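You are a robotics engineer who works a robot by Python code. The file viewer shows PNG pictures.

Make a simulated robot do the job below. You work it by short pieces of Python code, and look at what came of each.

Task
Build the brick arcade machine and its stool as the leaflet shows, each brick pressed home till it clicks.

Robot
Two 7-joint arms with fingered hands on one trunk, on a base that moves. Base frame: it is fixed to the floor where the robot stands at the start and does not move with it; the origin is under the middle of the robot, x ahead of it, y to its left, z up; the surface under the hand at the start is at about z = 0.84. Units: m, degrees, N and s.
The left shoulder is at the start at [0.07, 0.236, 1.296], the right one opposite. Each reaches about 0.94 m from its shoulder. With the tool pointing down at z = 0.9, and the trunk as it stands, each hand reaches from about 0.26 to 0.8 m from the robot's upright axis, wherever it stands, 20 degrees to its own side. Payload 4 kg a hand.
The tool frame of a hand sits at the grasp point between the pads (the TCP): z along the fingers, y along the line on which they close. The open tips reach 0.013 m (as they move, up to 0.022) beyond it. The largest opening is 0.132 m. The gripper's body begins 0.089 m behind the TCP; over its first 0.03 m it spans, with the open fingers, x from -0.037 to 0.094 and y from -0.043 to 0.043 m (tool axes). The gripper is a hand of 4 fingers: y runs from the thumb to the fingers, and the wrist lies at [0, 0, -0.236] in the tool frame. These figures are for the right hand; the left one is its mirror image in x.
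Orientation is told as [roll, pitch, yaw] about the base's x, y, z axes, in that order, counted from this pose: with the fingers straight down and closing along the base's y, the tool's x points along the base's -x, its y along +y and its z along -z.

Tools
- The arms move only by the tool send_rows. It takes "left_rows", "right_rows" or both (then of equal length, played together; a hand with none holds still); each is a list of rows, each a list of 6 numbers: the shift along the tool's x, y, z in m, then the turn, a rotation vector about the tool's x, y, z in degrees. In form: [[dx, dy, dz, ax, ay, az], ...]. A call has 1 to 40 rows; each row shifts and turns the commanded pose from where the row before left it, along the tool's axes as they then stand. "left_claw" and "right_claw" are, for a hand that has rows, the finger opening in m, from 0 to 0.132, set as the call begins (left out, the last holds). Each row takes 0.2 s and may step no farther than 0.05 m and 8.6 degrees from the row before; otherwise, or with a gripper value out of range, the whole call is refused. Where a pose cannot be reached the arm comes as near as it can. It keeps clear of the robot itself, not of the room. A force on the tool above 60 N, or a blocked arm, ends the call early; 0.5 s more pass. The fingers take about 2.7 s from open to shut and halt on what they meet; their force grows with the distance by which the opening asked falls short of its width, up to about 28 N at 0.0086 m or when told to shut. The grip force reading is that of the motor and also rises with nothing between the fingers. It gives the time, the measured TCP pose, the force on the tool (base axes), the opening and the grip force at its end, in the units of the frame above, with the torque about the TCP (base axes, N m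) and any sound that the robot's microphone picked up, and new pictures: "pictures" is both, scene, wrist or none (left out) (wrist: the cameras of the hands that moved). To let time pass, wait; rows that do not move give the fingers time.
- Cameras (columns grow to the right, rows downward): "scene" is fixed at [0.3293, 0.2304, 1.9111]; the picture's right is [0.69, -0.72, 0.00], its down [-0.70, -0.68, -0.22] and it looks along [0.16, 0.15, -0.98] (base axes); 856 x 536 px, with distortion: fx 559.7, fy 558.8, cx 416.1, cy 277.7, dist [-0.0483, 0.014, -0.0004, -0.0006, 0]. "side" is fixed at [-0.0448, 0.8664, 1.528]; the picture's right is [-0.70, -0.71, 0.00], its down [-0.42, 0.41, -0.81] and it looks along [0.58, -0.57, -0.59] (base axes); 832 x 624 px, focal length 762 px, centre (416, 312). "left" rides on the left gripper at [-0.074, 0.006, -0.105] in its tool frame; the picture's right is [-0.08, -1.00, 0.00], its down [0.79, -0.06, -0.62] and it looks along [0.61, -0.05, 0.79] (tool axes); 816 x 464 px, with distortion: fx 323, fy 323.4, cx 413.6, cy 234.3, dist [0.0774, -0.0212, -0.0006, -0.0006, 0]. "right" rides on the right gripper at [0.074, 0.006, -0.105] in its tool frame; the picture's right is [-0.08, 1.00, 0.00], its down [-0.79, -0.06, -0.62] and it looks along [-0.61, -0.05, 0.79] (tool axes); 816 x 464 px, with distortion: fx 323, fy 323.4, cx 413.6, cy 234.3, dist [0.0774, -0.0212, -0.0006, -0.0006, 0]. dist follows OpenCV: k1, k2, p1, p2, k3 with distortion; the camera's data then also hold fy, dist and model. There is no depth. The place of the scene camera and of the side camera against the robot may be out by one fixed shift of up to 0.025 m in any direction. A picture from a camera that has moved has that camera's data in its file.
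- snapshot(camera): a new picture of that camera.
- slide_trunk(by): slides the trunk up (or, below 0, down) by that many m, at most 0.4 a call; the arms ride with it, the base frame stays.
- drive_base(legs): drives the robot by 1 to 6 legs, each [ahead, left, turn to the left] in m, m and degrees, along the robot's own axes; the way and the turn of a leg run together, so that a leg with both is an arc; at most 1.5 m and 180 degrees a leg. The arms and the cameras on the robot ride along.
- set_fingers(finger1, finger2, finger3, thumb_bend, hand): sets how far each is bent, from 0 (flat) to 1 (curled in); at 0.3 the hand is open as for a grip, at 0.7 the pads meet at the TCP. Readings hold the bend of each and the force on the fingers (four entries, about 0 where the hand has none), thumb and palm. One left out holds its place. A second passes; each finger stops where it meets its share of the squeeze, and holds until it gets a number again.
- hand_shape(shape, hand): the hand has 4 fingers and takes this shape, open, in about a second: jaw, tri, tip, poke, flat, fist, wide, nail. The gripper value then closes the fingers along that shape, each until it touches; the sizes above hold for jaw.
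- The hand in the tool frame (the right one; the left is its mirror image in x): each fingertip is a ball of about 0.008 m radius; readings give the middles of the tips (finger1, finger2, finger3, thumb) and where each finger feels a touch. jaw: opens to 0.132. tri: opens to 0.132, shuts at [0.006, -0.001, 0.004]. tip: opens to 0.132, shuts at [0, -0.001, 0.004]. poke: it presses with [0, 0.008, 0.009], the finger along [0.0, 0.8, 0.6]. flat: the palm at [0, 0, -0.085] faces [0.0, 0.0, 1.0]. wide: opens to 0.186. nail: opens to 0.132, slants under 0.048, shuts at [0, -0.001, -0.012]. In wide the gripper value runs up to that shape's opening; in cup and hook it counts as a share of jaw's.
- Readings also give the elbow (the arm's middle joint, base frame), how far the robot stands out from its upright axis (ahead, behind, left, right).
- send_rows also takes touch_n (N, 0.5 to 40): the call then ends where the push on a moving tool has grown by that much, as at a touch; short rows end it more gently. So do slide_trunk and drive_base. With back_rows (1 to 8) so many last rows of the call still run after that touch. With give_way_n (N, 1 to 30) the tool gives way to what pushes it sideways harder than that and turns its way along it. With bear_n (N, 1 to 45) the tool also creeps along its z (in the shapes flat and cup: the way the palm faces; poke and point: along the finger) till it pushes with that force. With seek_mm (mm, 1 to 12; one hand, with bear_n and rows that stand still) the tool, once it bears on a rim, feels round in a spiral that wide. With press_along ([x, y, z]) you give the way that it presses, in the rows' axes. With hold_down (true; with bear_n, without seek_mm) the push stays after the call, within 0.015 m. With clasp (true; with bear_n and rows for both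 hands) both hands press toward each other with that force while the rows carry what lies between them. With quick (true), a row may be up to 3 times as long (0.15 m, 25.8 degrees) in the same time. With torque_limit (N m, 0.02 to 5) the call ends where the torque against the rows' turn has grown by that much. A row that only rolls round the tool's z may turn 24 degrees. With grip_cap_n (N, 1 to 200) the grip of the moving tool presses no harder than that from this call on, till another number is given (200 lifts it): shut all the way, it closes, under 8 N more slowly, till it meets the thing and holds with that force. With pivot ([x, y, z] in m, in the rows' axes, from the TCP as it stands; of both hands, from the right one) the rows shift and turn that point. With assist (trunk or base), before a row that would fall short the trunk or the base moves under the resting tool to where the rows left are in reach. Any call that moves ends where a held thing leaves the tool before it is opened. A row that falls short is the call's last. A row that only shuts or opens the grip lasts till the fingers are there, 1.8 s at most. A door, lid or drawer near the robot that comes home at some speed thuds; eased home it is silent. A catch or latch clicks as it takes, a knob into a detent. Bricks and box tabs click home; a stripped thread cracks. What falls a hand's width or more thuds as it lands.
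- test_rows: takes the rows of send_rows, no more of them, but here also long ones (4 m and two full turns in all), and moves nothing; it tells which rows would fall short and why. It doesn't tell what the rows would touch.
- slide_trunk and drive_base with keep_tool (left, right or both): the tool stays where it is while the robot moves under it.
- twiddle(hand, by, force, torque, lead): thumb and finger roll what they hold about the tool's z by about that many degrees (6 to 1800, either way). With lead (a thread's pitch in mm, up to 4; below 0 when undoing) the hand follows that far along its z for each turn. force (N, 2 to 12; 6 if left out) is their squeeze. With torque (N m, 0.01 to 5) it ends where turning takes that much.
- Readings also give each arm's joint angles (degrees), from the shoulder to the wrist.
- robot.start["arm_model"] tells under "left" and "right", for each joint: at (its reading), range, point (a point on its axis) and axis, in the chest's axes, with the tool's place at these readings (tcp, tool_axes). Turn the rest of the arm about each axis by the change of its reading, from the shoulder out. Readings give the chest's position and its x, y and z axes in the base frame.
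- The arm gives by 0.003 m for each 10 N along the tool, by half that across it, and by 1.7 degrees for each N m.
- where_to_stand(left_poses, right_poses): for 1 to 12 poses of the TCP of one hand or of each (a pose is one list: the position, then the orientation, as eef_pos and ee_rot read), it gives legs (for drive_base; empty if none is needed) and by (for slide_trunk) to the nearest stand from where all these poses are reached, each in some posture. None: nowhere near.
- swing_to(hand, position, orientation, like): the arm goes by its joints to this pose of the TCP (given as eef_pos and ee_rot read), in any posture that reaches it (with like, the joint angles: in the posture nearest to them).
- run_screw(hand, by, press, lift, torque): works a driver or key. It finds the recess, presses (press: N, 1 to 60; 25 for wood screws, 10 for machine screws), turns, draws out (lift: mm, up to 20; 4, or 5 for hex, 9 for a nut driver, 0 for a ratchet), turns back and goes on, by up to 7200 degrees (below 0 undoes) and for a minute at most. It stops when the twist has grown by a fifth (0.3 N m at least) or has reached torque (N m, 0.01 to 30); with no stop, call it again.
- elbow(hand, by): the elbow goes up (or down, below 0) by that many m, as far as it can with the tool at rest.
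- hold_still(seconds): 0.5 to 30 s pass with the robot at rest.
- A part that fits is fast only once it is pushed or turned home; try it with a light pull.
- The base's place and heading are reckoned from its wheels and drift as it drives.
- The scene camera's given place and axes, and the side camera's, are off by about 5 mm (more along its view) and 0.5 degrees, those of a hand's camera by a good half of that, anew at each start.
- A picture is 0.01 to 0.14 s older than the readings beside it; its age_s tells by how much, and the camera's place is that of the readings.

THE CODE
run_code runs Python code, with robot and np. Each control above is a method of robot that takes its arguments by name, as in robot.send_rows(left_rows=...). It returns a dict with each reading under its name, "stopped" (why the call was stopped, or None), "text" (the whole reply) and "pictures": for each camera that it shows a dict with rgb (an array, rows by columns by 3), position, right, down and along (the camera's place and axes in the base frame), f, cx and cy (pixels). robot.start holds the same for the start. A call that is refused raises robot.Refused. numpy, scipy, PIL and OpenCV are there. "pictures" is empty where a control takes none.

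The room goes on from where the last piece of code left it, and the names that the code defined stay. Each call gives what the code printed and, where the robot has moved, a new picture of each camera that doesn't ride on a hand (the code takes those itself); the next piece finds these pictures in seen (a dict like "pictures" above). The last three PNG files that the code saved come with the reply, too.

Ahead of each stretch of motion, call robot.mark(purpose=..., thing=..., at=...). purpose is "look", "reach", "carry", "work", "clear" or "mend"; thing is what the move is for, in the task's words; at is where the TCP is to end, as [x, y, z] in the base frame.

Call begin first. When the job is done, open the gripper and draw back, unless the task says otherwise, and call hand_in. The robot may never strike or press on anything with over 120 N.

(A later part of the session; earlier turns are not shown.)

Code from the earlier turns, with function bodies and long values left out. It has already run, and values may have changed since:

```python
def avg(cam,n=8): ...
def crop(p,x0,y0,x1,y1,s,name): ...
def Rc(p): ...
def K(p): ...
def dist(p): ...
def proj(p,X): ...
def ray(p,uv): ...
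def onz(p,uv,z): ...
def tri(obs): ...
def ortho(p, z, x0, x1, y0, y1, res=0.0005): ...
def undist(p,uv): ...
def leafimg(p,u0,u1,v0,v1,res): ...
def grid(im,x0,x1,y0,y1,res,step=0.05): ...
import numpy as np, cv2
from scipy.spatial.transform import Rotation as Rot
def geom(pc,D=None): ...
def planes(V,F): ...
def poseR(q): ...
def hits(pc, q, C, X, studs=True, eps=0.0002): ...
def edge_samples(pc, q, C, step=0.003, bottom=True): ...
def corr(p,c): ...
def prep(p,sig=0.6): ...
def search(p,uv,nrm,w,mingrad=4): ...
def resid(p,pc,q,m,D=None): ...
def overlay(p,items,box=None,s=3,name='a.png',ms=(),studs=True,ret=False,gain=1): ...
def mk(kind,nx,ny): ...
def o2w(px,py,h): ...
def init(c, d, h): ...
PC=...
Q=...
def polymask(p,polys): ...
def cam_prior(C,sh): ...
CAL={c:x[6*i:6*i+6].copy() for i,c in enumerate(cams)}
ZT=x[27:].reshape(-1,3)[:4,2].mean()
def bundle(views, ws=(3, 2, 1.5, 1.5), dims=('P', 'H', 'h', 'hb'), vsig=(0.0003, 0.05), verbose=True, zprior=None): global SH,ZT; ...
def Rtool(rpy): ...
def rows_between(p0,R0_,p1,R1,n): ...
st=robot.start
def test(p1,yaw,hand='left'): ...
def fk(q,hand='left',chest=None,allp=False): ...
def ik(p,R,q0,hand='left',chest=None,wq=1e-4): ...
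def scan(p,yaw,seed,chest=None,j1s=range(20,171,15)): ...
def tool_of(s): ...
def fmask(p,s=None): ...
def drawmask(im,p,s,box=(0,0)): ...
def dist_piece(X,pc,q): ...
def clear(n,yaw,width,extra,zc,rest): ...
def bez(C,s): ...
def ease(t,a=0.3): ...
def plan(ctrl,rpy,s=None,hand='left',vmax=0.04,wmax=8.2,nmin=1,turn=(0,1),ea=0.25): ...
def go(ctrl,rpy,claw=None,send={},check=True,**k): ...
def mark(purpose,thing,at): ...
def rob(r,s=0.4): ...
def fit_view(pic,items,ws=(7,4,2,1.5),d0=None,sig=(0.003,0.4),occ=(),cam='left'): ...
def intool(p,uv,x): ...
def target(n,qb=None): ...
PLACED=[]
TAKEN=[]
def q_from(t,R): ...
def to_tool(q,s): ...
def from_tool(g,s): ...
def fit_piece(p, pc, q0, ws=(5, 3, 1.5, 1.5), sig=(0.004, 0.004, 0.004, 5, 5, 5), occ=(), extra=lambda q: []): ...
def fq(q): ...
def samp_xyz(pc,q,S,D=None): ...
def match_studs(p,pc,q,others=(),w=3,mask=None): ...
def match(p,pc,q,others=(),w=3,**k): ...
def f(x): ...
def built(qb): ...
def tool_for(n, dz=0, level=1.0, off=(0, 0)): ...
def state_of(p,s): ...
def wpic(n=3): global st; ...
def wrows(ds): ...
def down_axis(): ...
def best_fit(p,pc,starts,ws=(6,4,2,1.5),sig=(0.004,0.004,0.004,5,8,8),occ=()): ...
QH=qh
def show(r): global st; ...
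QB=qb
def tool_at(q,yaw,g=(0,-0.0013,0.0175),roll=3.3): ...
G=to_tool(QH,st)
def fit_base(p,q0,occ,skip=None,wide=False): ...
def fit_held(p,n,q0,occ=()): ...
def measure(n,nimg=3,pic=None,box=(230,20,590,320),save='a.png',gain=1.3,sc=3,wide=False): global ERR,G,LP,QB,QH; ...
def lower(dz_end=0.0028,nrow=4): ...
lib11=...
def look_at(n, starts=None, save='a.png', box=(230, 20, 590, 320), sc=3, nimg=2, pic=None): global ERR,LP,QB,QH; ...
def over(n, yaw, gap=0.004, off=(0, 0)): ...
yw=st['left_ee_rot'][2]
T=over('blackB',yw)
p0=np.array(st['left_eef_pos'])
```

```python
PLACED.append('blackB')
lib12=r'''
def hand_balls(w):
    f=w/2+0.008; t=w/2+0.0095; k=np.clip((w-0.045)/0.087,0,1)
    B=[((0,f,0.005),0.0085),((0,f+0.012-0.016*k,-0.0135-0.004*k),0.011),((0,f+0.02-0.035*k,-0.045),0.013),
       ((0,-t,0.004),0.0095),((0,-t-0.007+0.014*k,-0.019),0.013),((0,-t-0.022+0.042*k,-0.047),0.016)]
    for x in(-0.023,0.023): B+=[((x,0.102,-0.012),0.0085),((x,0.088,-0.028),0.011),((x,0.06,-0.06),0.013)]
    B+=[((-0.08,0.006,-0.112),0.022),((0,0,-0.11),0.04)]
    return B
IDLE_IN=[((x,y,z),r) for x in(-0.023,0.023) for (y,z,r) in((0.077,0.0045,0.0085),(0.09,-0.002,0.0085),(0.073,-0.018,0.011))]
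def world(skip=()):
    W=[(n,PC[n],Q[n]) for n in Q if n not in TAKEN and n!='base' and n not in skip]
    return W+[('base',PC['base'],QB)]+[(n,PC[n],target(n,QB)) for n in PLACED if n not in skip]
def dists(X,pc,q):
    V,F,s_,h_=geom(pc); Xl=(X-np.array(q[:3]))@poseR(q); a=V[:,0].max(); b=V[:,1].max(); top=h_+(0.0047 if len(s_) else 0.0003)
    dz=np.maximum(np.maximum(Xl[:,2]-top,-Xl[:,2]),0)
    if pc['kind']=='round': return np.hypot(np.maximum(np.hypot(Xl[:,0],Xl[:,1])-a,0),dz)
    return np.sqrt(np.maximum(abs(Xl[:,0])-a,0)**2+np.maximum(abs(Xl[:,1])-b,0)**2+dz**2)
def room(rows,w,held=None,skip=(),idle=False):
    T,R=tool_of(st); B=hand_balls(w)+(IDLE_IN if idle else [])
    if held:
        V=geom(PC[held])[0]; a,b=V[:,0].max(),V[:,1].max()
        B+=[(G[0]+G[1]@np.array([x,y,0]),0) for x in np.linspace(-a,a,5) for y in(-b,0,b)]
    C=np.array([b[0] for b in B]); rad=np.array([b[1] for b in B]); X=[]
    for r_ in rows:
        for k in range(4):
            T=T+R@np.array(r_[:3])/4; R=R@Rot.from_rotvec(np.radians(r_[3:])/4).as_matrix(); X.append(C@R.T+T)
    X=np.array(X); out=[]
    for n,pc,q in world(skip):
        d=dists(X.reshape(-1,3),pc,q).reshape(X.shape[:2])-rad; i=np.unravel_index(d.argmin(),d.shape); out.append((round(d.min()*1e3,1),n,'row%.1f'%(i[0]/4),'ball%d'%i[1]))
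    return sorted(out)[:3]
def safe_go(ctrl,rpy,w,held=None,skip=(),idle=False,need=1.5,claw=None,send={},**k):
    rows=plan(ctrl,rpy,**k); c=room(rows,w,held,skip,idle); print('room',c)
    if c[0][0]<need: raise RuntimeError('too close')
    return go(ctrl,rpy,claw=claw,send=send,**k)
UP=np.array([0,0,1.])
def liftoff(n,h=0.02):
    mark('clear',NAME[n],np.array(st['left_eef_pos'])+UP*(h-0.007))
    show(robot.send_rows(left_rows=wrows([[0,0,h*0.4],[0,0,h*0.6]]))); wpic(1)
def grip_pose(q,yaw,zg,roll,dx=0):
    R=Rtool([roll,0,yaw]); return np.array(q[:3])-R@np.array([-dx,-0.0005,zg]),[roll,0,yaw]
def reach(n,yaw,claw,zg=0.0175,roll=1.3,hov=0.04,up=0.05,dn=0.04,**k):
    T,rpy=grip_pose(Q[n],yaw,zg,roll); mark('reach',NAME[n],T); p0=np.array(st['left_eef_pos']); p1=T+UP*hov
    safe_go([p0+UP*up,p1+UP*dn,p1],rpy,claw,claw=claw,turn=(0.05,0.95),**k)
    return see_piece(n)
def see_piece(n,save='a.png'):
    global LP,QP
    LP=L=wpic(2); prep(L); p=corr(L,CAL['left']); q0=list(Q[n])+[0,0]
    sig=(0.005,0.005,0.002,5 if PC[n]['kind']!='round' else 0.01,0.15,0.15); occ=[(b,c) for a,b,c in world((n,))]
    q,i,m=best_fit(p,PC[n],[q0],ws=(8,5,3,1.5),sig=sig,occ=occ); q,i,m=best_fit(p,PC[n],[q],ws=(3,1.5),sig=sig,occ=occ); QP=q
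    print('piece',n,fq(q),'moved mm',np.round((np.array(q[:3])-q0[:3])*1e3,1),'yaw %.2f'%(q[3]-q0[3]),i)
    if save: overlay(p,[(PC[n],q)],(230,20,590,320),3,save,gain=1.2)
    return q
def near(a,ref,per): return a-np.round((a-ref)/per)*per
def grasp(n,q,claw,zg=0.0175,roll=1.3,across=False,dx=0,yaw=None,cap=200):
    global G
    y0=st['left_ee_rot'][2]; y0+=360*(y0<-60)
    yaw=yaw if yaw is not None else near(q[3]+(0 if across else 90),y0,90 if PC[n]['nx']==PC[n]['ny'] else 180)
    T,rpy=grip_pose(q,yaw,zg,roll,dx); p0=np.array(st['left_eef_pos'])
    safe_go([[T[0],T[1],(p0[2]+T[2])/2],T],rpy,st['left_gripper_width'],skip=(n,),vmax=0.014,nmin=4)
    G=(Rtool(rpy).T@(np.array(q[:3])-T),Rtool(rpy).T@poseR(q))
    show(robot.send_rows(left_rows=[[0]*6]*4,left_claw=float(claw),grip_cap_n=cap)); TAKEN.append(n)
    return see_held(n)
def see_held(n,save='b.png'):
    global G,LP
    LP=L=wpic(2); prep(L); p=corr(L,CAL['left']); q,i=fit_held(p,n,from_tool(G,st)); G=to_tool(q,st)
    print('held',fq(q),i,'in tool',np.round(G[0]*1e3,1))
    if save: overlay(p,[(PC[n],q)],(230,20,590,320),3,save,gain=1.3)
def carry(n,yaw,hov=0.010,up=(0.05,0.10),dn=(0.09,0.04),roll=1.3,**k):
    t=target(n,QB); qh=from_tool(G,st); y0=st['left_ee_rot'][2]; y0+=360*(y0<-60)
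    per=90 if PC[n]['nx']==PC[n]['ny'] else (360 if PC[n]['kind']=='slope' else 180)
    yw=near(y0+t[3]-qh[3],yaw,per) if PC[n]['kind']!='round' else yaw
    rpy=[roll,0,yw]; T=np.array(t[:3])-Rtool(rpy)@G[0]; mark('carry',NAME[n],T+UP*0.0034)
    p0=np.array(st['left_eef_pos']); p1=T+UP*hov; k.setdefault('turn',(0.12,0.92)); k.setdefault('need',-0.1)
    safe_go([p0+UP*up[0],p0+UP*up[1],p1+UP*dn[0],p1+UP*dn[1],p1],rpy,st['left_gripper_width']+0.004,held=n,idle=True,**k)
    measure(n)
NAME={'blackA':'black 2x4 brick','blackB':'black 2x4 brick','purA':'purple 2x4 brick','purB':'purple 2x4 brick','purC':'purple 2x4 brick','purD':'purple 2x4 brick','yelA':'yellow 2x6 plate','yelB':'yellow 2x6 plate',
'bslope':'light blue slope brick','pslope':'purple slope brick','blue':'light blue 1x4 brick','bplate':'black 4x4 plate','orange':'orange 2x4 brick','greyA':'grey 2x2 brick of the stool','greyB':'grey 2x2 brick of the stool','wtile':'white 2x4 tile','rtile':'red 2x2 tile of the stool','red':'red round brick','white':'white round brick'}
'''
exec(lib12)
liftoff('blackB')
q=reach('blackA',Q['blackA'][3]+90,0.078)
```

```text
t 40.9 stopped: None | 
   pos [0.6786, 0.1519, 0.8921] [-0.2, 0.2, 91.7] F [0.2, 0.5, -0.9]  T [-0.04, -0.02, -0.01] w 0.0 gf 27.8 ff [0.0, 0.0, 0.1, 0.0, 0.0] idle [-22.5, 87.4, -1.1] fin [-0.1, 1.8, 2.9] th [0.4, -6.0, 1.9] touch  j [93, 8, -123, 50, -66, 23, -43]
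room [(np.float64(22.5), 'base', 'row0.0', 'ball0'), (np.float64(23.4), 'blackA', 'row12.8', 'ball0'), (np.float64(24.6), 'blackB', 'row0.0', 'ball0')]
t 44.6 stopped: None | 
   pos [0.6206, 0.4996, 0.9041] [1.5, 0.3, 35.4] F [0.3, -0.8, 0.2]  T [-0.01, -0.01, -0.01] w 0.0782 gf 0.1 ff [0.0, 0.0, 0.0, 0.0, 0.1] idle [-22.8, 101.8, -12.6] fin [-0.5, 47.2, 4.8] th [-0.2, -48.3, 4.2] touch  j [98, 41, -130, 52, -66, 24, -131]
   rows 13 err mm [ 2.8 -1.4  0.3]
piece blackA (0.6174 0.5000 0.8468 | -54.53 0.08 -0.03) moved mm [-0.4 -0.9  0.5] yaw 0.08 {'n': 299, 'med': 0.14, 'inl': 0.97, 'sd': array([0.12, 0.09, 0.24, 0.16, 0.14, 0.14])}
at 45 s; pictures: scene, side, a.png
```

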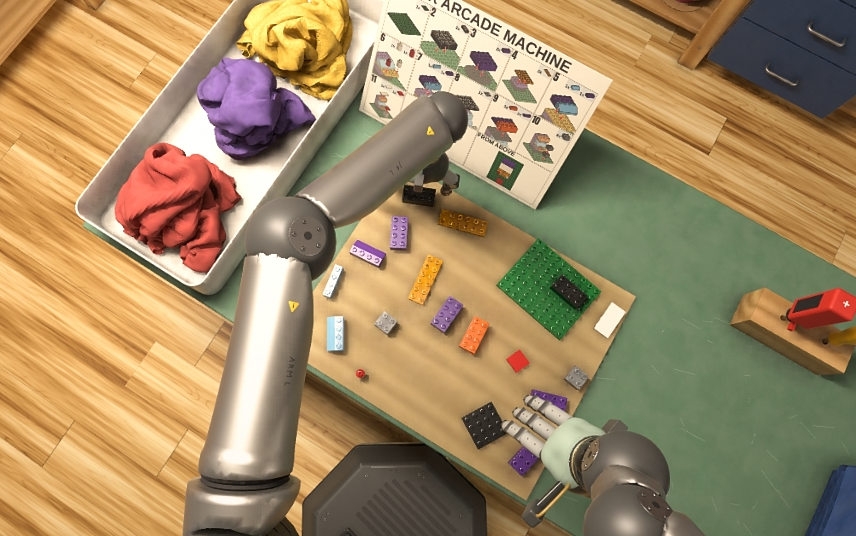

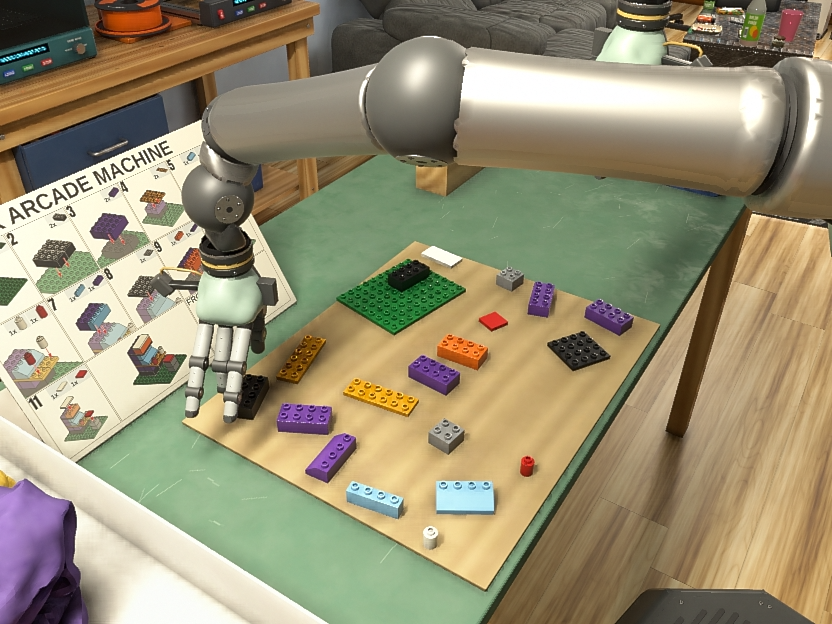

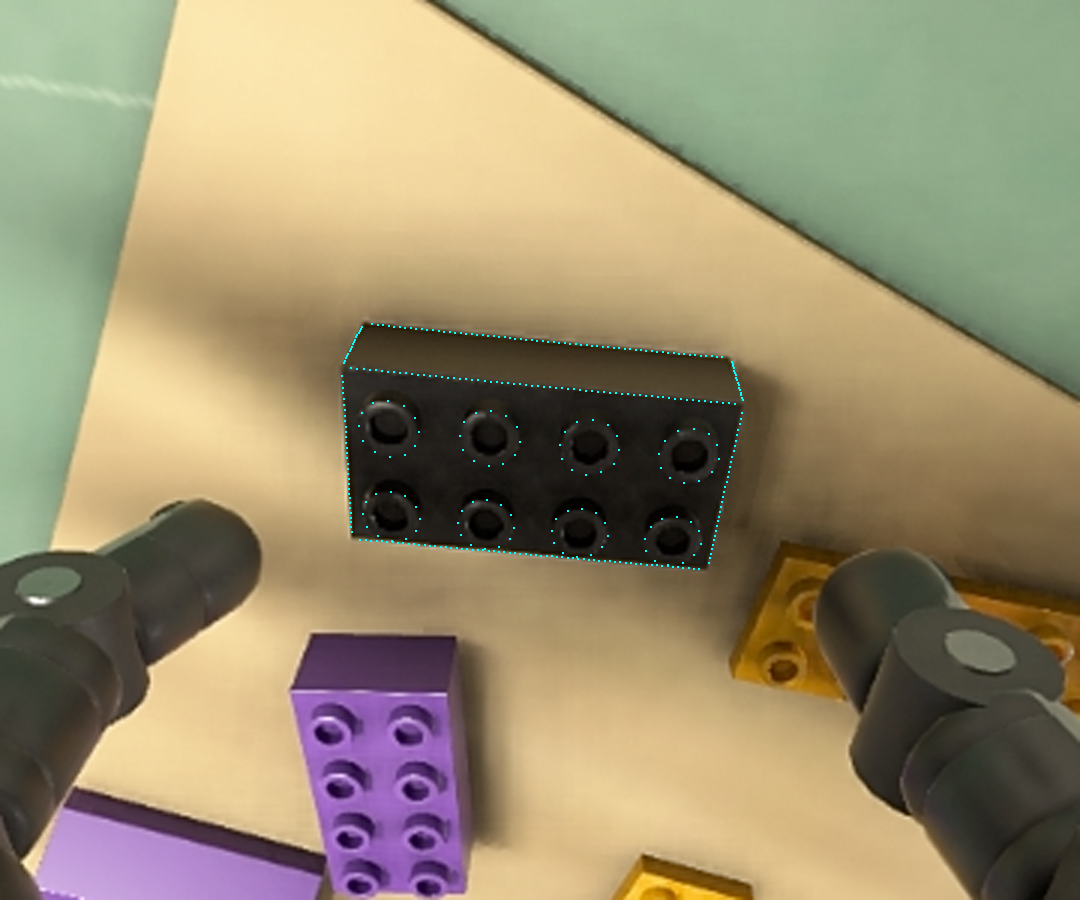

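```python
grasp('blackA',q,0.056)
r=show(robot.send_rows(left_rows=[[0]*6]*3,left_claw=0.043))
see_held('blackA','a.png')
```

```text
room [(np.float64(9.6), 'yelA', 'row3.8', 'ball3'), (np.float64(42.8), 'purA', 'row3.8', 'ball1'), (np.float64(75.1), 'pslope', 'row3.8', 'ball9')]
t 45.8 stopped: None | 
   pos [0.6162, 0.5024, 0.8632] [1.6, 0.0, 35.4] F [0.3, 0.2, -0.3]  T [0.01, -0.02, 0.01] w 0.0782 gf 0.0 ff [0.0, 0.0, 0.0, 0.1, 0.1] idle [-22.8, 101.8, -12.6] fin [-0.5, 47.2, 4.8] th [-0.2, -48.3, 4.2] touch  j [92, 41, -125, 49, -64, 22, -132]
   rows 4 err mm [-1.2  2.3 -1.1]
t 47.9 stopped: None | 
   pos [0.6177, 0.5011, 0.8646] [1.4, -0.1, 35.4] F [0.9, -0.1, 2.5] [-0.03, -0.29, 2.28] T [-0.01, 0.05, 0.01] w 0.0549 gf 1.3 ff [0.1, 1.2, 0.0, 0.0, 1.3] idle [-23.3, 91.5, -4.6] fin [-0.1, 33.9, 4.9] th [0.1, -39.3, 4.0] touch [None, [0.3, 30.6, 5.0], None, [-0.1, -33.5, 4.7]] j [92, 41, -125, 49, -64, 22, -132]
held (0.6178 0.4998 0.8463 | -54.81 0.41 0.01) {'n': 274, 'med': 0.14, 'inl': 0.97, 'sd': array([0.15, 0.12, 0.19, 0.24, 0.32, 0.28])} in tool [-0.2 -2.2 19.1]
t 49.1 stopped: None | 
   pos [0.6175, 0.5021, 0.8636] [1.5, -0.1, 35.4] F [-0.2, 0.1, 3.6] [0.0, -0.63, 3.87] T [-0.01, -0.02, -0.03] w 0.0505 gf 24.1 ff [0.0, 0.0, 0.1, 0.1, 0.0] idle [-23.0, 79.8, 4.0] fin [0.1, 32.2, 4.7] th [0.4, -36.2, 3.5] touch  j [92, 41, -125, 49, -64, 22, -132]
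held (0.6177 0.5018 0.8473 | -54.65 0.25 -0.15) {'n': 269, 'med': 0.13, 'inl': 0.98, 'sd': array([0.15, 0.11, 0.19, 0.24, 0.32, 0.28])} in tool [-0.3 -2.1 17.6]
at 49 s; pictures: scene, side, b.png, a.png
```

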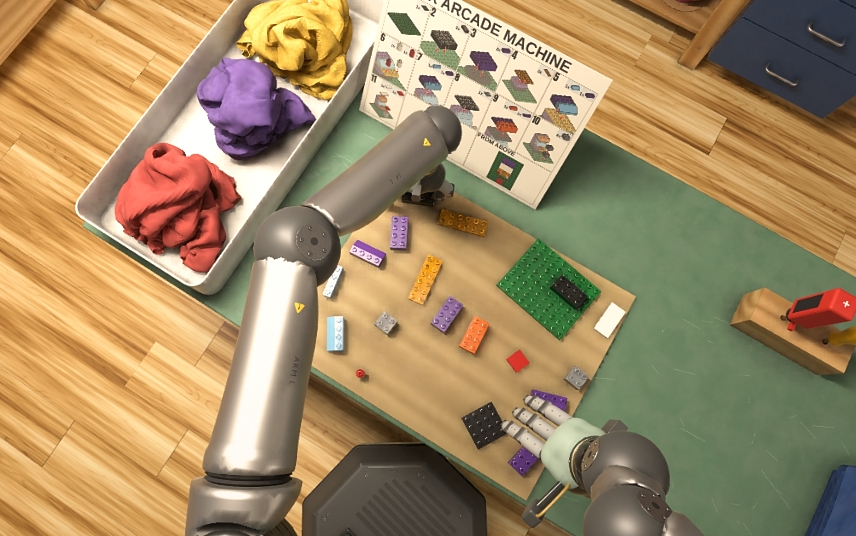

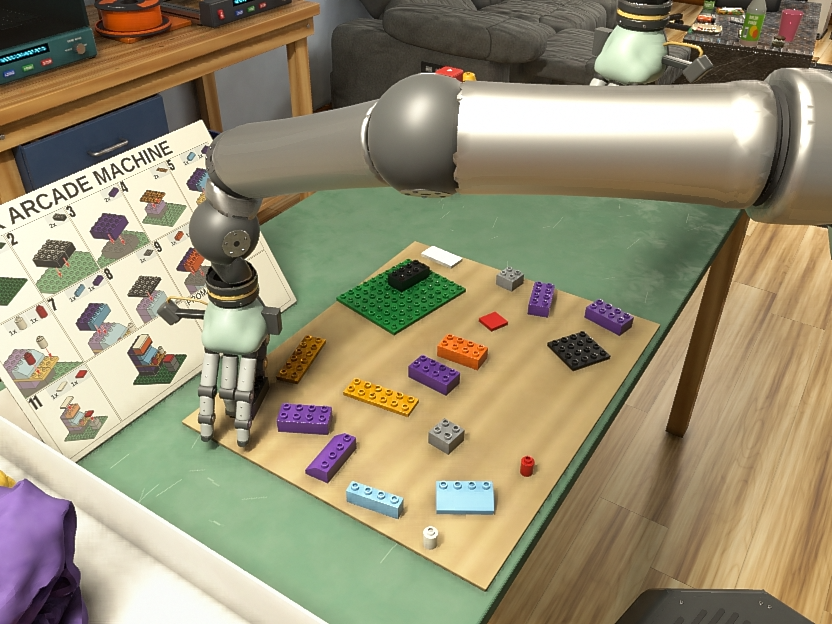

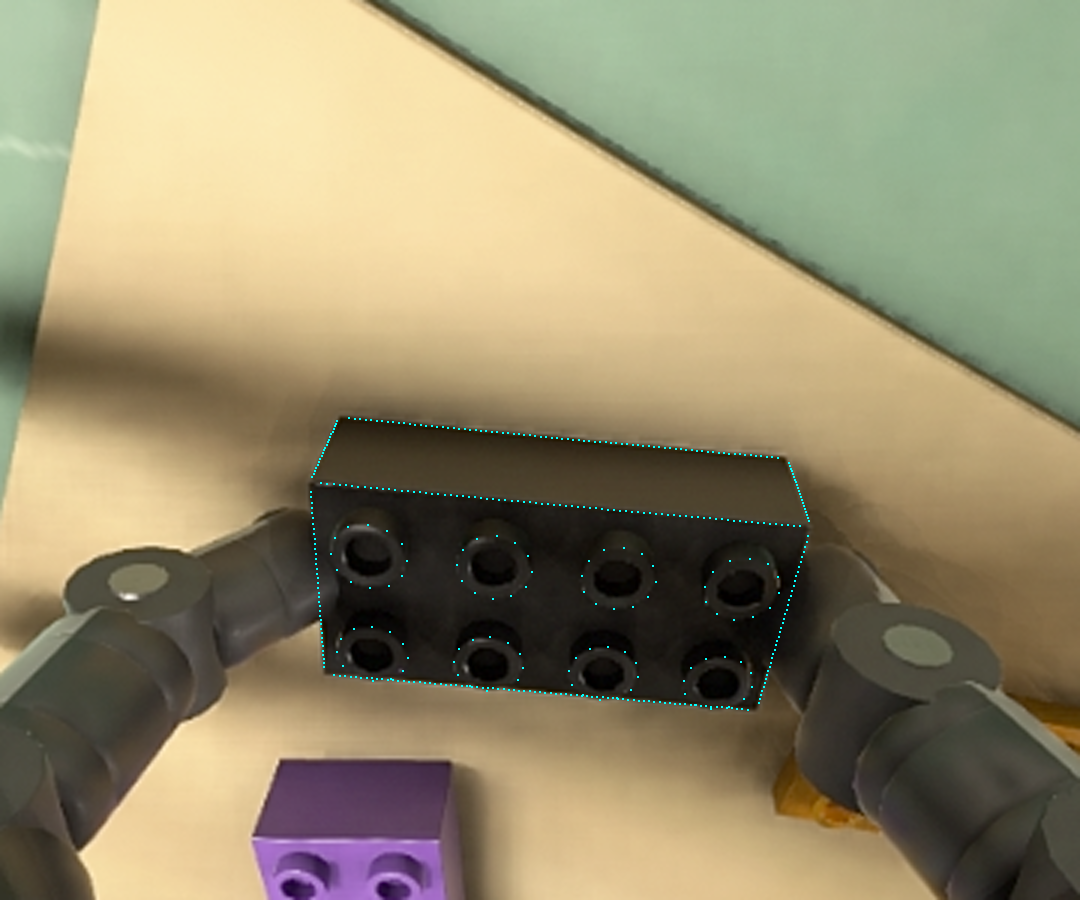

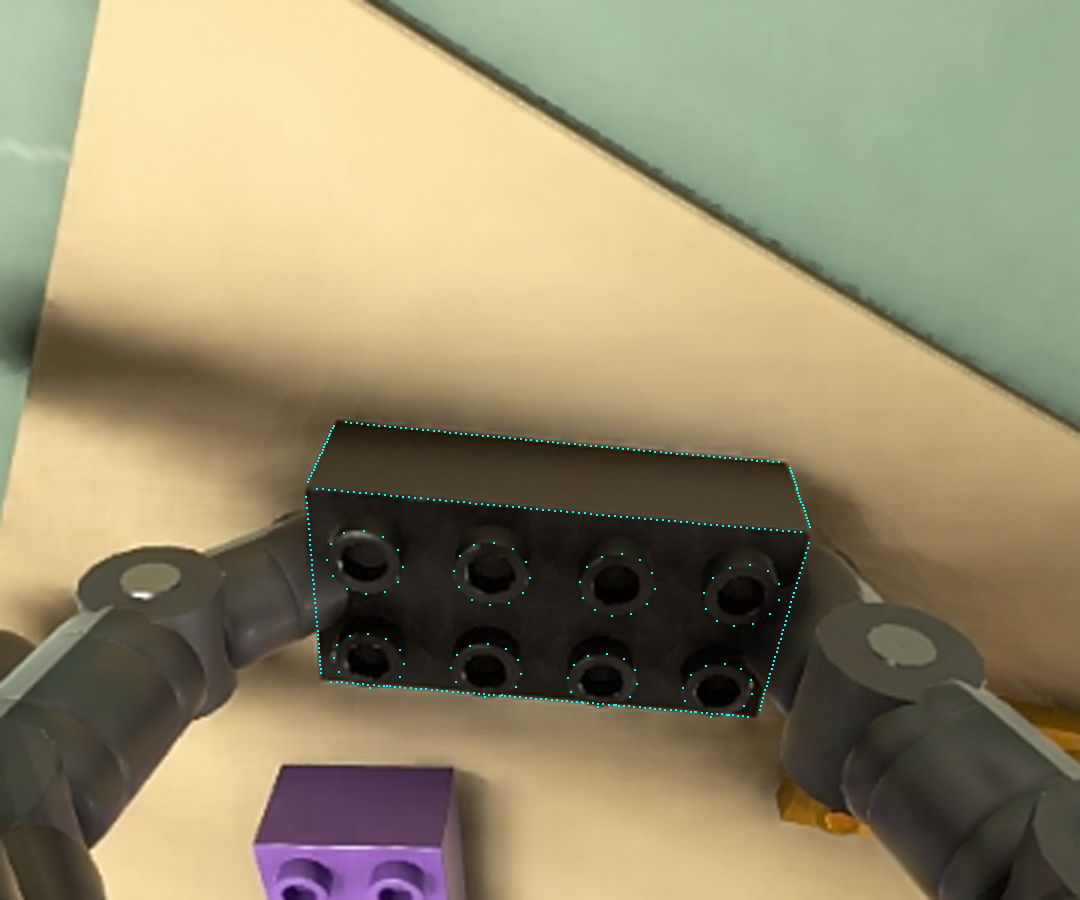

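```python
def carry(n,yaw,hov=0.010,up=(0.05,0.10),dn=(0.12,0.06),roll=1.3,off=(0,0),**k):
    t=target(n,QB); qh=from_tool(G,st); y0=st['left_ee_rot'][2]; y0+=360*(y0<-60)
    per=90 if PC[n]['nx']==PC[n]['ny'] else (360 if PC[n]['kind']=='slope' else 180)
    yw=near(y0+t[3]-qh[3],yaw,per) if PC[n]['kind']!='round' else yaw
    assert abs(yw-yaw)<15,yw
    rpy=[roll,0,yw]; T=np.array(t[:3])-Rtool(rpy)@G[0]; mark('carry',NAME[n],T+UP*0.0034)
    p0=np.array(st['left_eef_pos']); p1=T+UP*hov+np.r_[off,0]; k.setdefault('turn',(0.12,0.88)); k.setdefault('need',1.5)
    safe_go([p0+UP*up[0],p0+UP*up[1],p1+UP*dn[0],p1+UP*dn[1],p1],rpy,st['left_gripper_width']+0.004,held=n,idle=True,**k)
    measure(n)
def base_from_fixed(save=None):
    # the work's place from the two fixed cameras, as a start for the hand camera
    global QB
    out=[]
    for c in ('scene','side'):
        p=dict(robot.snapshot(camera=c)['pictures'][c]); prep(p); p=corr(p,CAL[c])
        try:
            q,i,m=fit_piece(p,PC['base'],[QB[0],QB[1],ZT+0.0005,QB[3]],ws=(5,3,2,1.5),sig=(0.01,0.01,1e-5,3,0.001,0.001),extra=built); out.append(q); print(c,fq(q),i['n'],i['inl'])
        except ValueError: pass
    return out
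base_from_fixed(); print(fq(QB))
carry('blackA',1.5,hov=0.011,off=(-0.007,0))
```

```text
scene (0.6561 0.1900 0.8468 | -88.48 -0.00 -0.00) 135 0.98
side (0.6559 0.1904 0.8468 | -88.57 0.00 0.00) 129 0.96
(0.6603 0.1831 0.8483 | -88.48 -0.09 0.00)
room [(np.float64(6.7), 'base', 'row14.8', 'ball32'), (np.float64(15.5), 'yelA', 'row0.0', 'ball3'), (np.float64(15.6), 'blackB', 'row14.8', 'ball34')]
t 53.2 stopped: None | 
   pos [0.6367, 0.1504, 0.8824] [1.3, -0.2, 1.6] F [0.4, -0.1, -0.1]  T [0.0, 0.01, 0.03] w 0.0505 gf 23.6 ff [0.1, 23.9, 0.0, 0.0, 23.9] idle [-23.2, 77.5, 4.0] fin [0.1, 32.2, 4.7] th [0.4, -36.2, 3.5] touch [None, [0.1, 31.0, 5.4], None, [-0.1, -32.6, 3.6]] j [93, 15, -117, 64, -68, 13, -127]
   rows 15 err mm [-1.1 -2.  -1. ]
base (0.6576 0.1832 0.8472 | -88.91 0.06 -0.17) n379 med0.30 inl0.82 | held n249 med0.11 inl0.97 sd [0.17, 0.11, 0.18, 0.26, 0.37, 0.3]
>> held-target mm [-4.14 -2.05 12.33] yaw 0.03 tilt [-0.15  0.46] | in tool mm [-0.1 -1.9 17.6]
at 53 s; pictures: scene, side, a.png
```

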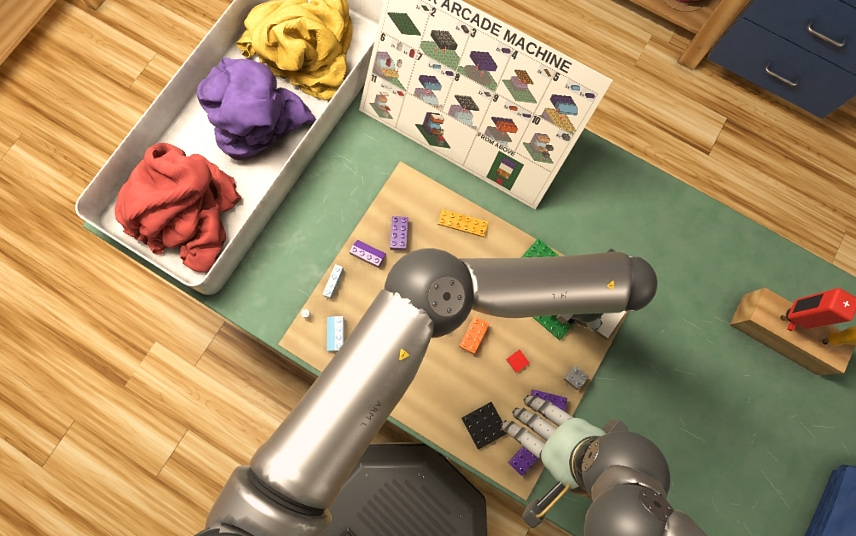

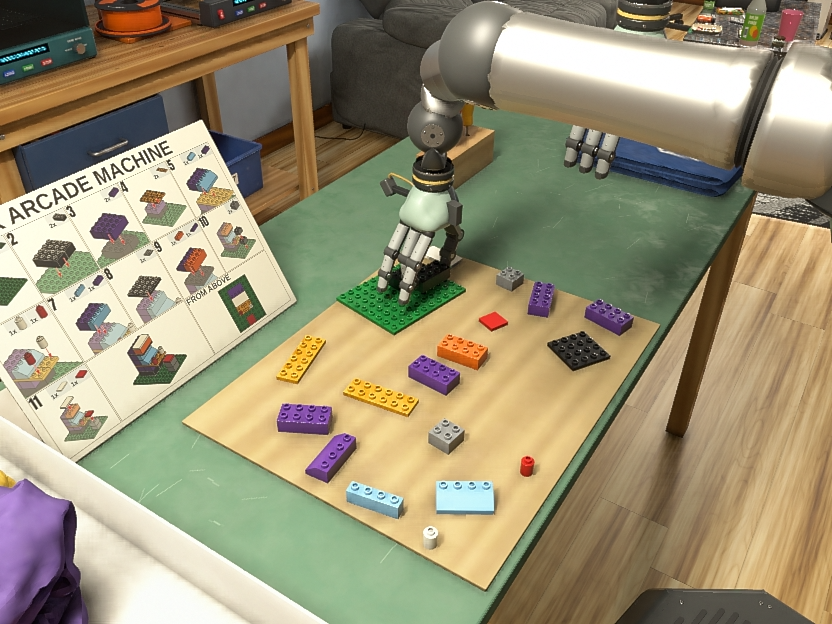

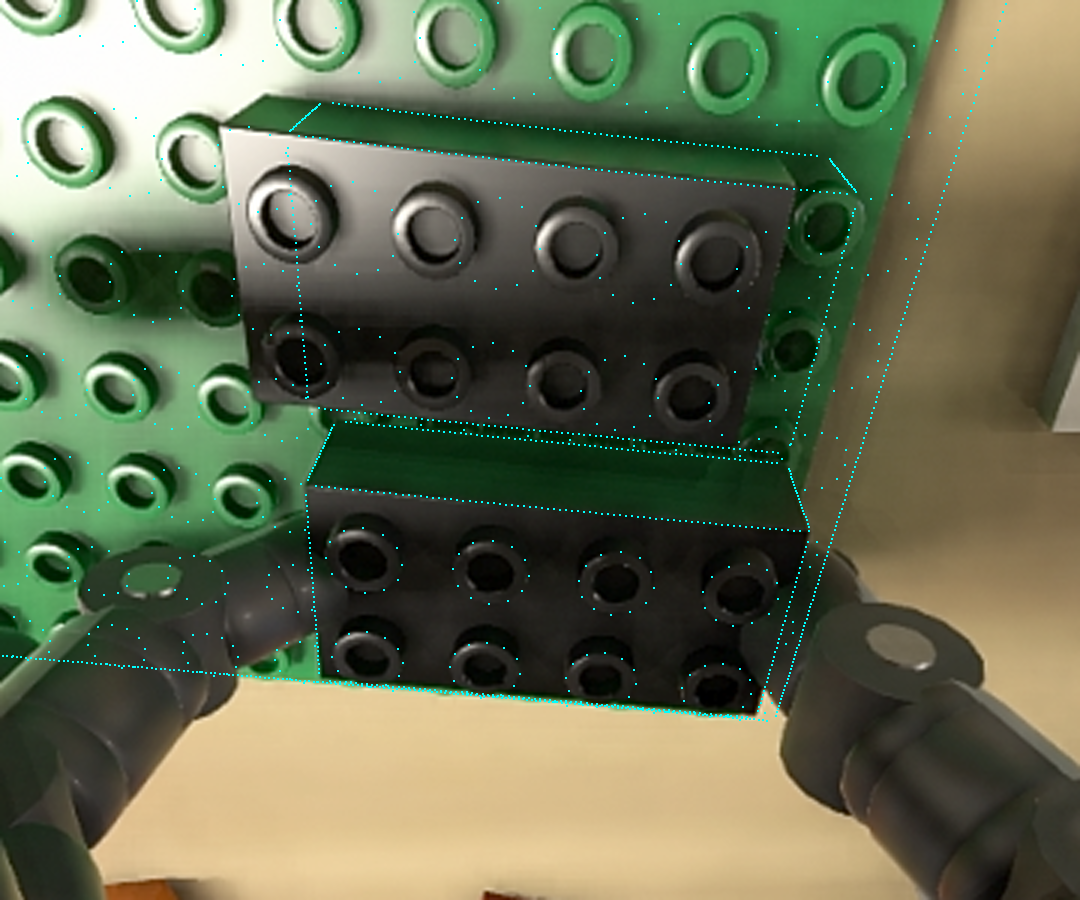

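```python
QB=[0.656,0.1902,0.8472,-88.5,0,0]
measure('blackA',pic=LP)
```

```text
base (0.6576 0.1901 0.8474 | -88.67 0.02 -0.10) n852 med0.16 inl0.86 | held n249 med0.11 inl0.97 sd [0.17, 0.11, 0.18, 0.26, 0.37, 0.3]
>> held-target mm [-4.22 -8.91 12.01] yaw -0.21 tilt [-0.12  0.39] | in tool mm [-0.1 -1.9 17.6]
at 53 s; pictures: a.png
```

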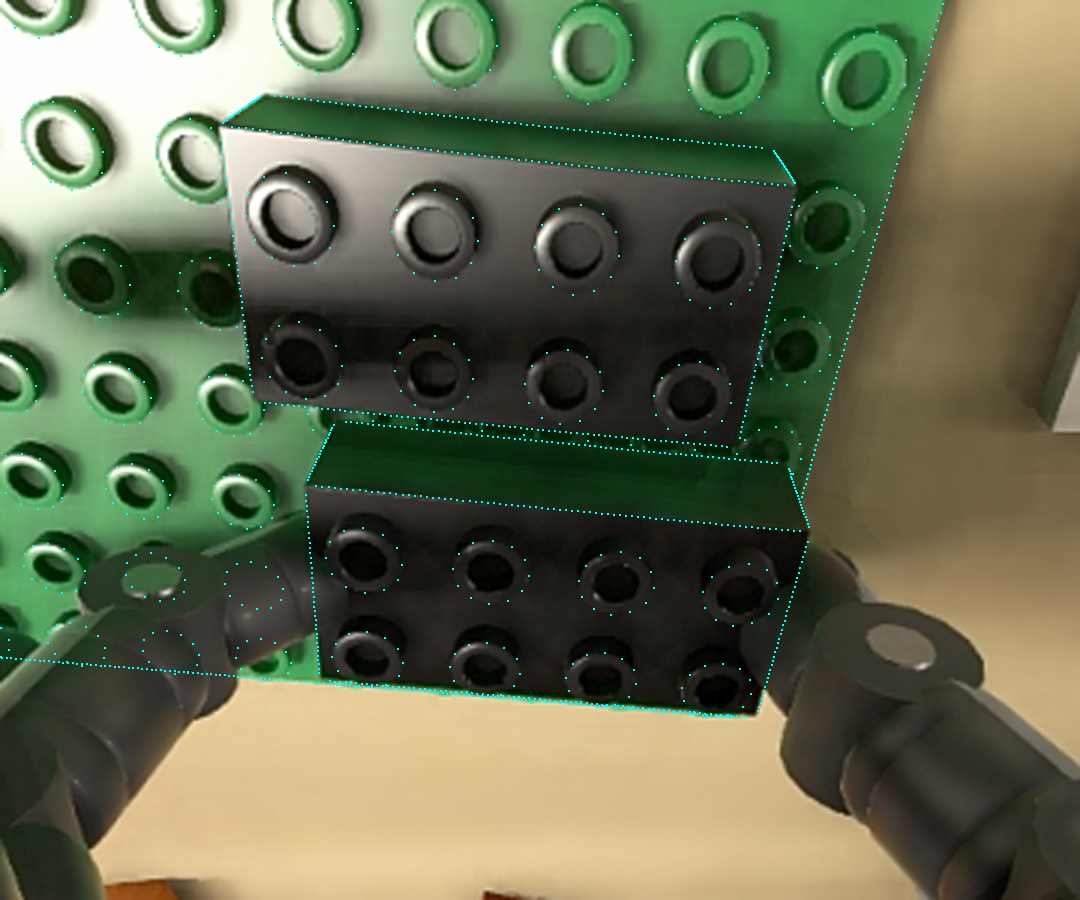

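```python
def align(n,dz=0.007,off=(0,0),level=1.0,**k):
    T,rpy=tool_for(n,dz,level,off); p0=np.array(st['left_eef_pos'])
    go([[T[0],T[1],p0[2]],T],rpy,vmax=0.005,nmin=3,ea=0.34); measure(n,**k)
align('blackA',0.0075,off=(-0.0008,0))
```

```text
t 54.3 stopped: None | 
   pos [0.6405, 0.1604, 0.8772] [1.4, -0.1, 1.6] F [-0.3, -0.1, -0.1]  T [0.0, 0.02, -0.03] w 0.0505 gf 23.8 ff [0.0, 24.0, 0.0, 0.0, 23.9] idle [-23.2, 77.5, 4.0] fin [0.1, 32.2, 4.7] th [0.4, -36.2, 3.5] touch [None, [-0.4, 31.1, 5.4], None, [0.5, -32.9, 3.0]] j [92, 15, -118, 63, -67, 13, -129]
   rows 4 err mm [-0.7  1.2 -1.8]
base (0.6567 0.1904 0.8479 | -88.57 0.01 0.01) n983 med0.15 inl0.90 | held n218 med0.14 inl0.94 sd [0.26, 0.14, 0.26, 0.29, 0.44, 0.39]
>> held-target mm [-0.78  0.79  6.14] yaw -0.12 tilt [-0.24  0.28] | in tool mm [-0.1 -2.  17.8]
at 54 s; pictures: scene, side, a.png
```

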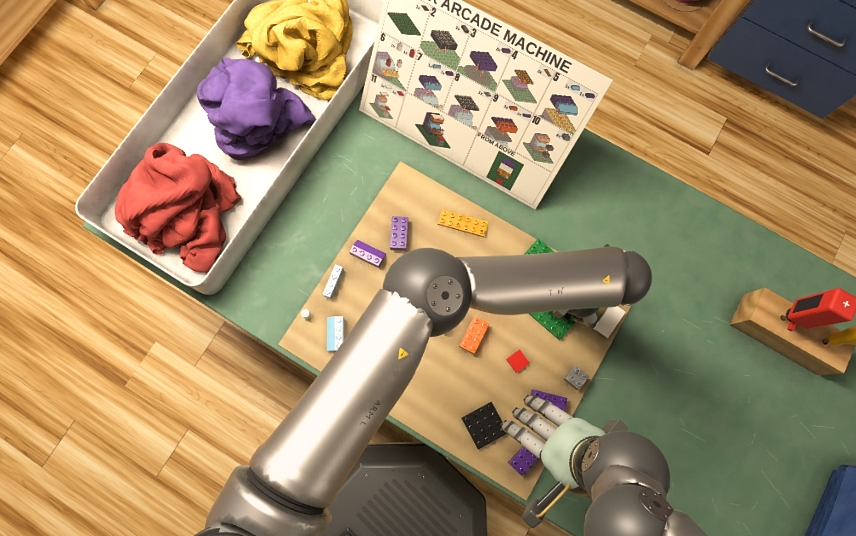

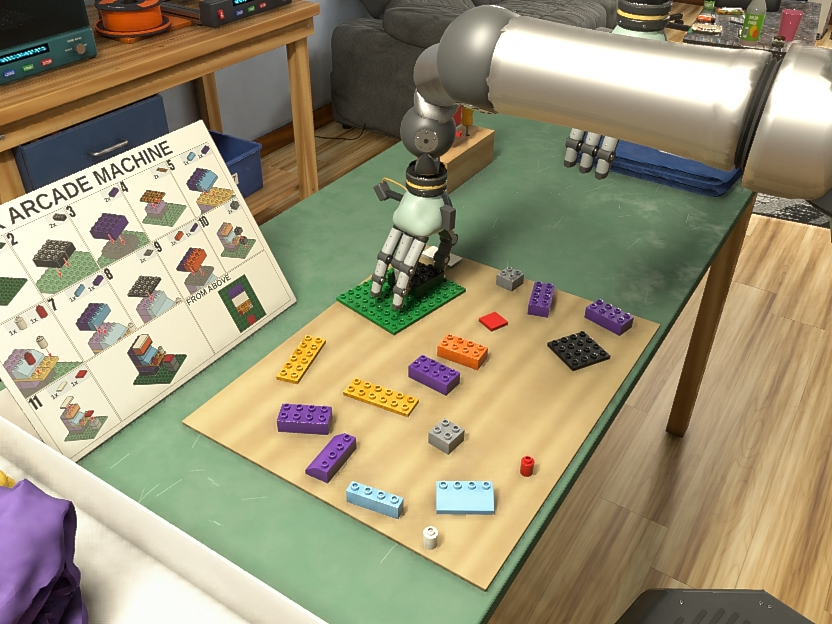

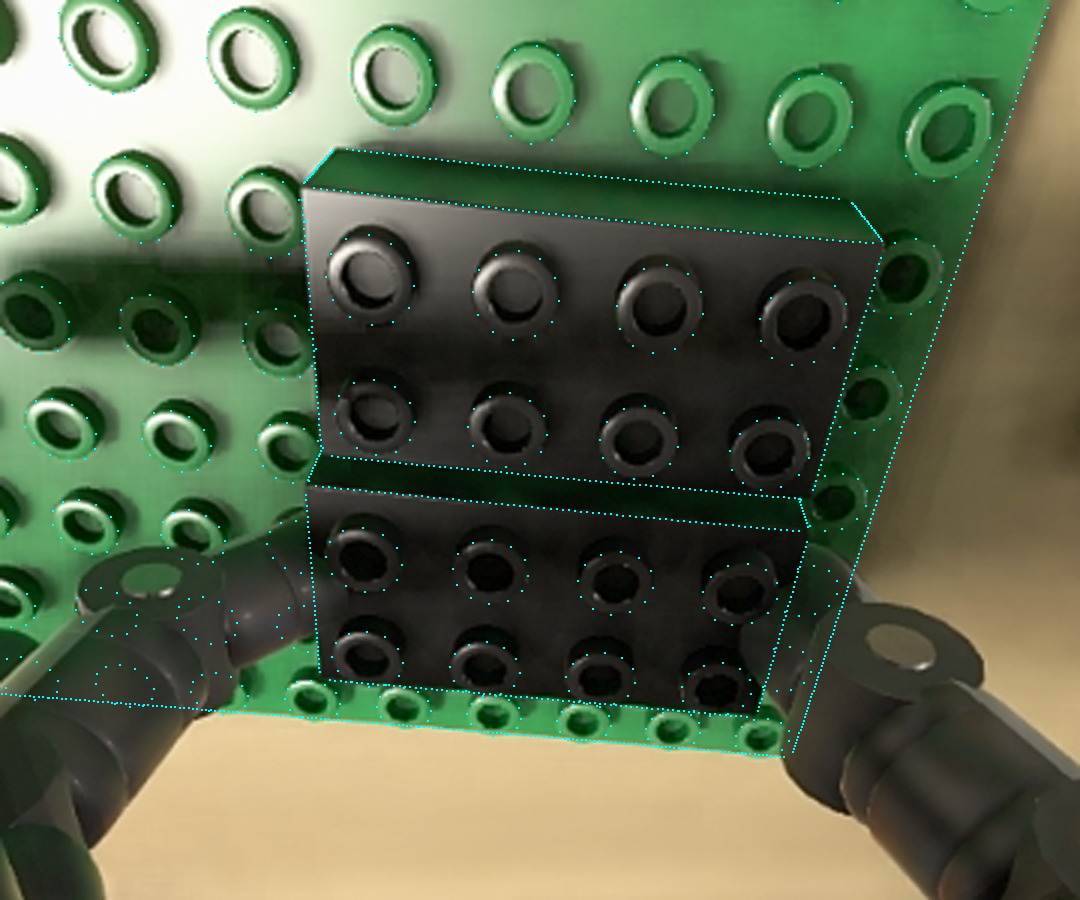

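```python
def lower(dz_end=0.0028,nrow=3,k=1.0):
    e=ERR; dz=e[2]-dz_end
    return show(robot.send_rows(left_rows=wrows([[-k*e[0],-k*e[1],-dz*0.1]]+[[0,0,-dz*0.9/nrow]]*nrow)))
r=lower()
measure('blackA')
```

```text
t 55.7 stopped: None | 
   pos [0.6419, 0.1604, 0.8751] [1.3, -0.2, 1.6] F [-0.6, -0.3, 3.7]  T [-0.02, 0.01, -0.02] w 0.0506 gf 24.8 ff [0.0, 0.0, 0.0, 0.1, 0.0] idle [-23.2, 77.5, 4.0] fin [0.1, 32.2, 4.7] th [0.4, -36.2, 3.5] touch  j [92, 15, -118, 62, -67, 13, -129]
base (0.6573 0.1897 0.8464 | -88.60 0.06 -0.02) n968 med0.15 inl0.91 | held n223 med0.14 inl0.94 sd [0.29, 0.14, 0.3, 0.3, 0.42, 0.36]
>> held-target mm [0.24 0.   3.56] yaw -0.00 tilt [ 0.02 -0.  ] | in tool mm [-0.5 -1.9 18.2]
at 56 s; pictures: scene, side, a.png
```

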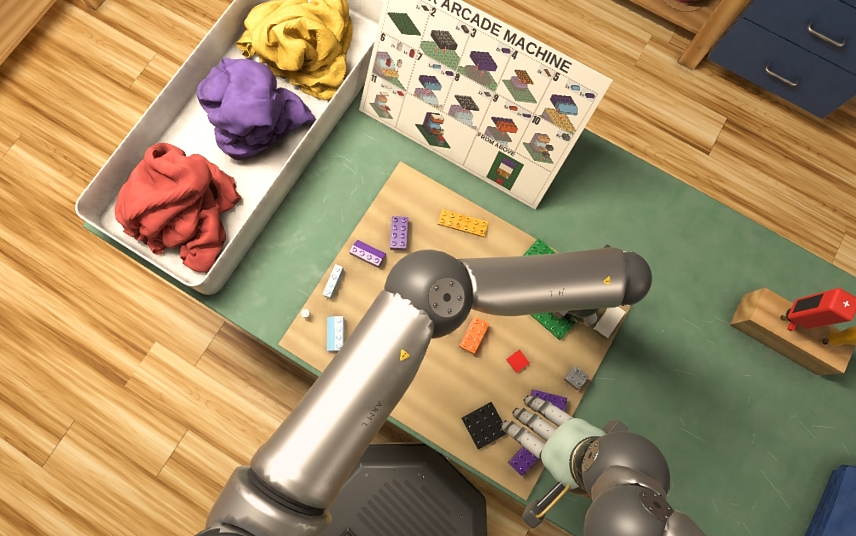

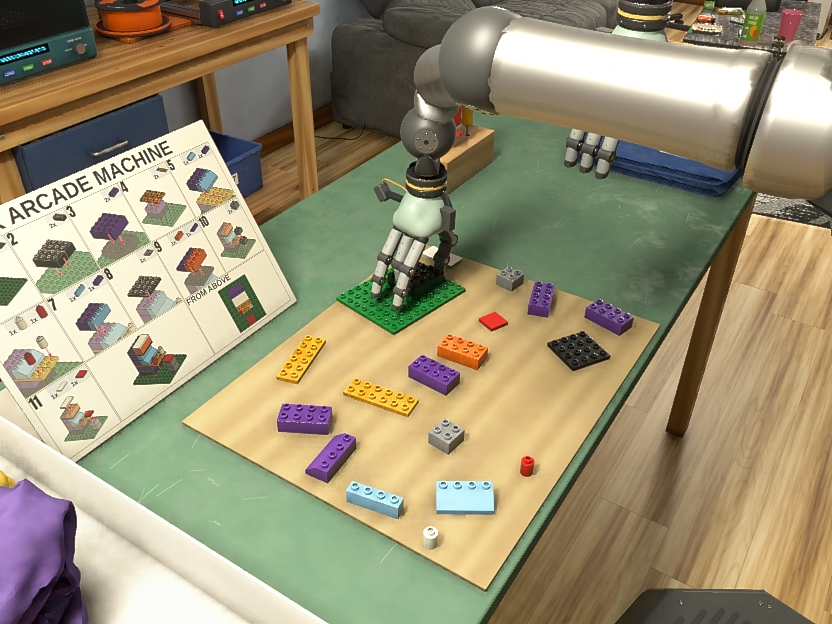

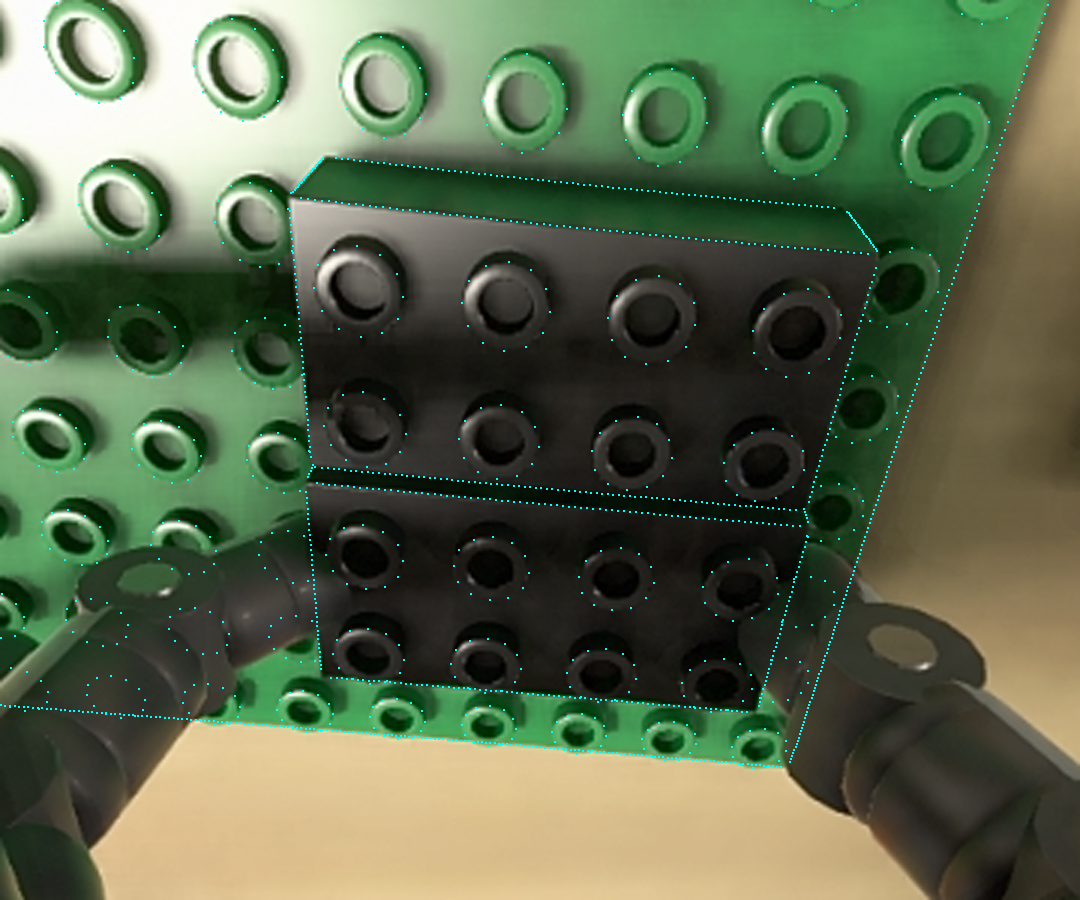

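```python
def release(n,claw,check=True):
    show(robot.send_rows(left_rows=[[0]*6],left_claw=float(claw)))
    if check: look_at(n,save='b.png')
def press(n,force=25,off=(0,0),nrows=8,claw=0.0,gap=0.006,yaw=None):
    yw=st['left_ee_rot'][2]; yw+=360*(yw<-60); yw=yw if yaw is None else yaw
    T=over(n,yw,gap,off); p0=np.array(st['left_eef_pos'])
    mark('work',NAME[n],T-UP*(gap+0.005))
    go([p0+UP*(T[2]-p0[2])*0.7,T],[0,0,yw],vmax=0.011,nmin=3)
    r=show(robot.send_rows(left_rows=[[0]*6]*nrows,left_claw=claw,bear_n=force))
    look_at(n); return 'click' in r['text']
release('blackA',0.074)
assert np.hypot(*ERR[:2])<0.0007 and ERR[2]<0.0041
print(press('blackA'))
```

```text
t 57.5 stopped: None | 
   pos [0.6418, 0.1601, 0.8737] [1.4, -0.2, 1.6] F [0.2, 0.1, 0.9] [-0.08, -0.4, 1.66] T [-0.03, -0.05, 0.03] w 0.0731 gf 0.1 ff [0.0, 0.0, 0.0, 0.0, 0.0] idle [-22.8, 102.1, -12.1] fin [-0.3, 44.1, 5.1] th [-0.3, -46.8, 3.4] touch  j [92, 15, -118, 62, -67, 13, -129]
base (0.6565 0.1890 0.8465 | -88.57 -0.03 -0.10) n1124 med0.14 inl0.90 | piece n252 med0.14 inl0.96 sd [0.25, 0.11, 0.23, 0.26, 0.38, 0.34]
>> piece-target mm [0.14 0.07 3.29] ang [-0.11  0.07  0.09] in tool [-0.5 -2.4 18.5]
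t 58.5 stopped: None | 
   pos [0.643, 0.1572, 0.8977] [0.2, -0.1, 1.8] F [0.3, 0.8, -0.6]  T [0.0, 0.0, -0.01] w 0.0733 gf 0.0 ff [0.1, 0.0, 0.0, 0.0, 0.0] idle [-22.8, 102.1, -12.1] fin [-0.3, 44.1, 5.1] th [-0.3, -46.8, 3.4] touch  j [94, 16, -117, 64, -68, 14, -129]
   rows 3 err mm [ 1.8 -0.4 -1. ]
t 63.0 stopped: None | heard: click
   pos [0.6437, 0.1539, 0.8831] [-0.2, -0.4, 1.7] F [-3.6, -3.1, 25.9] [-0.95, -1.97, 11.95] T [0.03, 0.12, -0.04] w 0.0002 gf 28.7 ff [0.1, 0.0, 0.0, 0.0, 0.0] idle [-22.8, 80.5, 2.2] fin [-0.1, 3.6, 4.1] th [0.3, 1.9, -3.8] touch  j [92, 15, -117, 62, -66, 14, -129]
base (0.6566 0.1884 0.8456 | -89.05 0.10 -0.09) n384 med0.27 inl0.84 | piece n66 med0.18 inl0.85 sd [1.87, 0.51, 0.83, 1.02, 1.83, 4.54]
>> piece-target mm [ 0.95 -1.57  3.61] ang [ 1.29 -3.14  1.15] in tool [ 0.6  0.5 27.6]
True
at 63 s; pictures: scene, side, b.png, a.png
```

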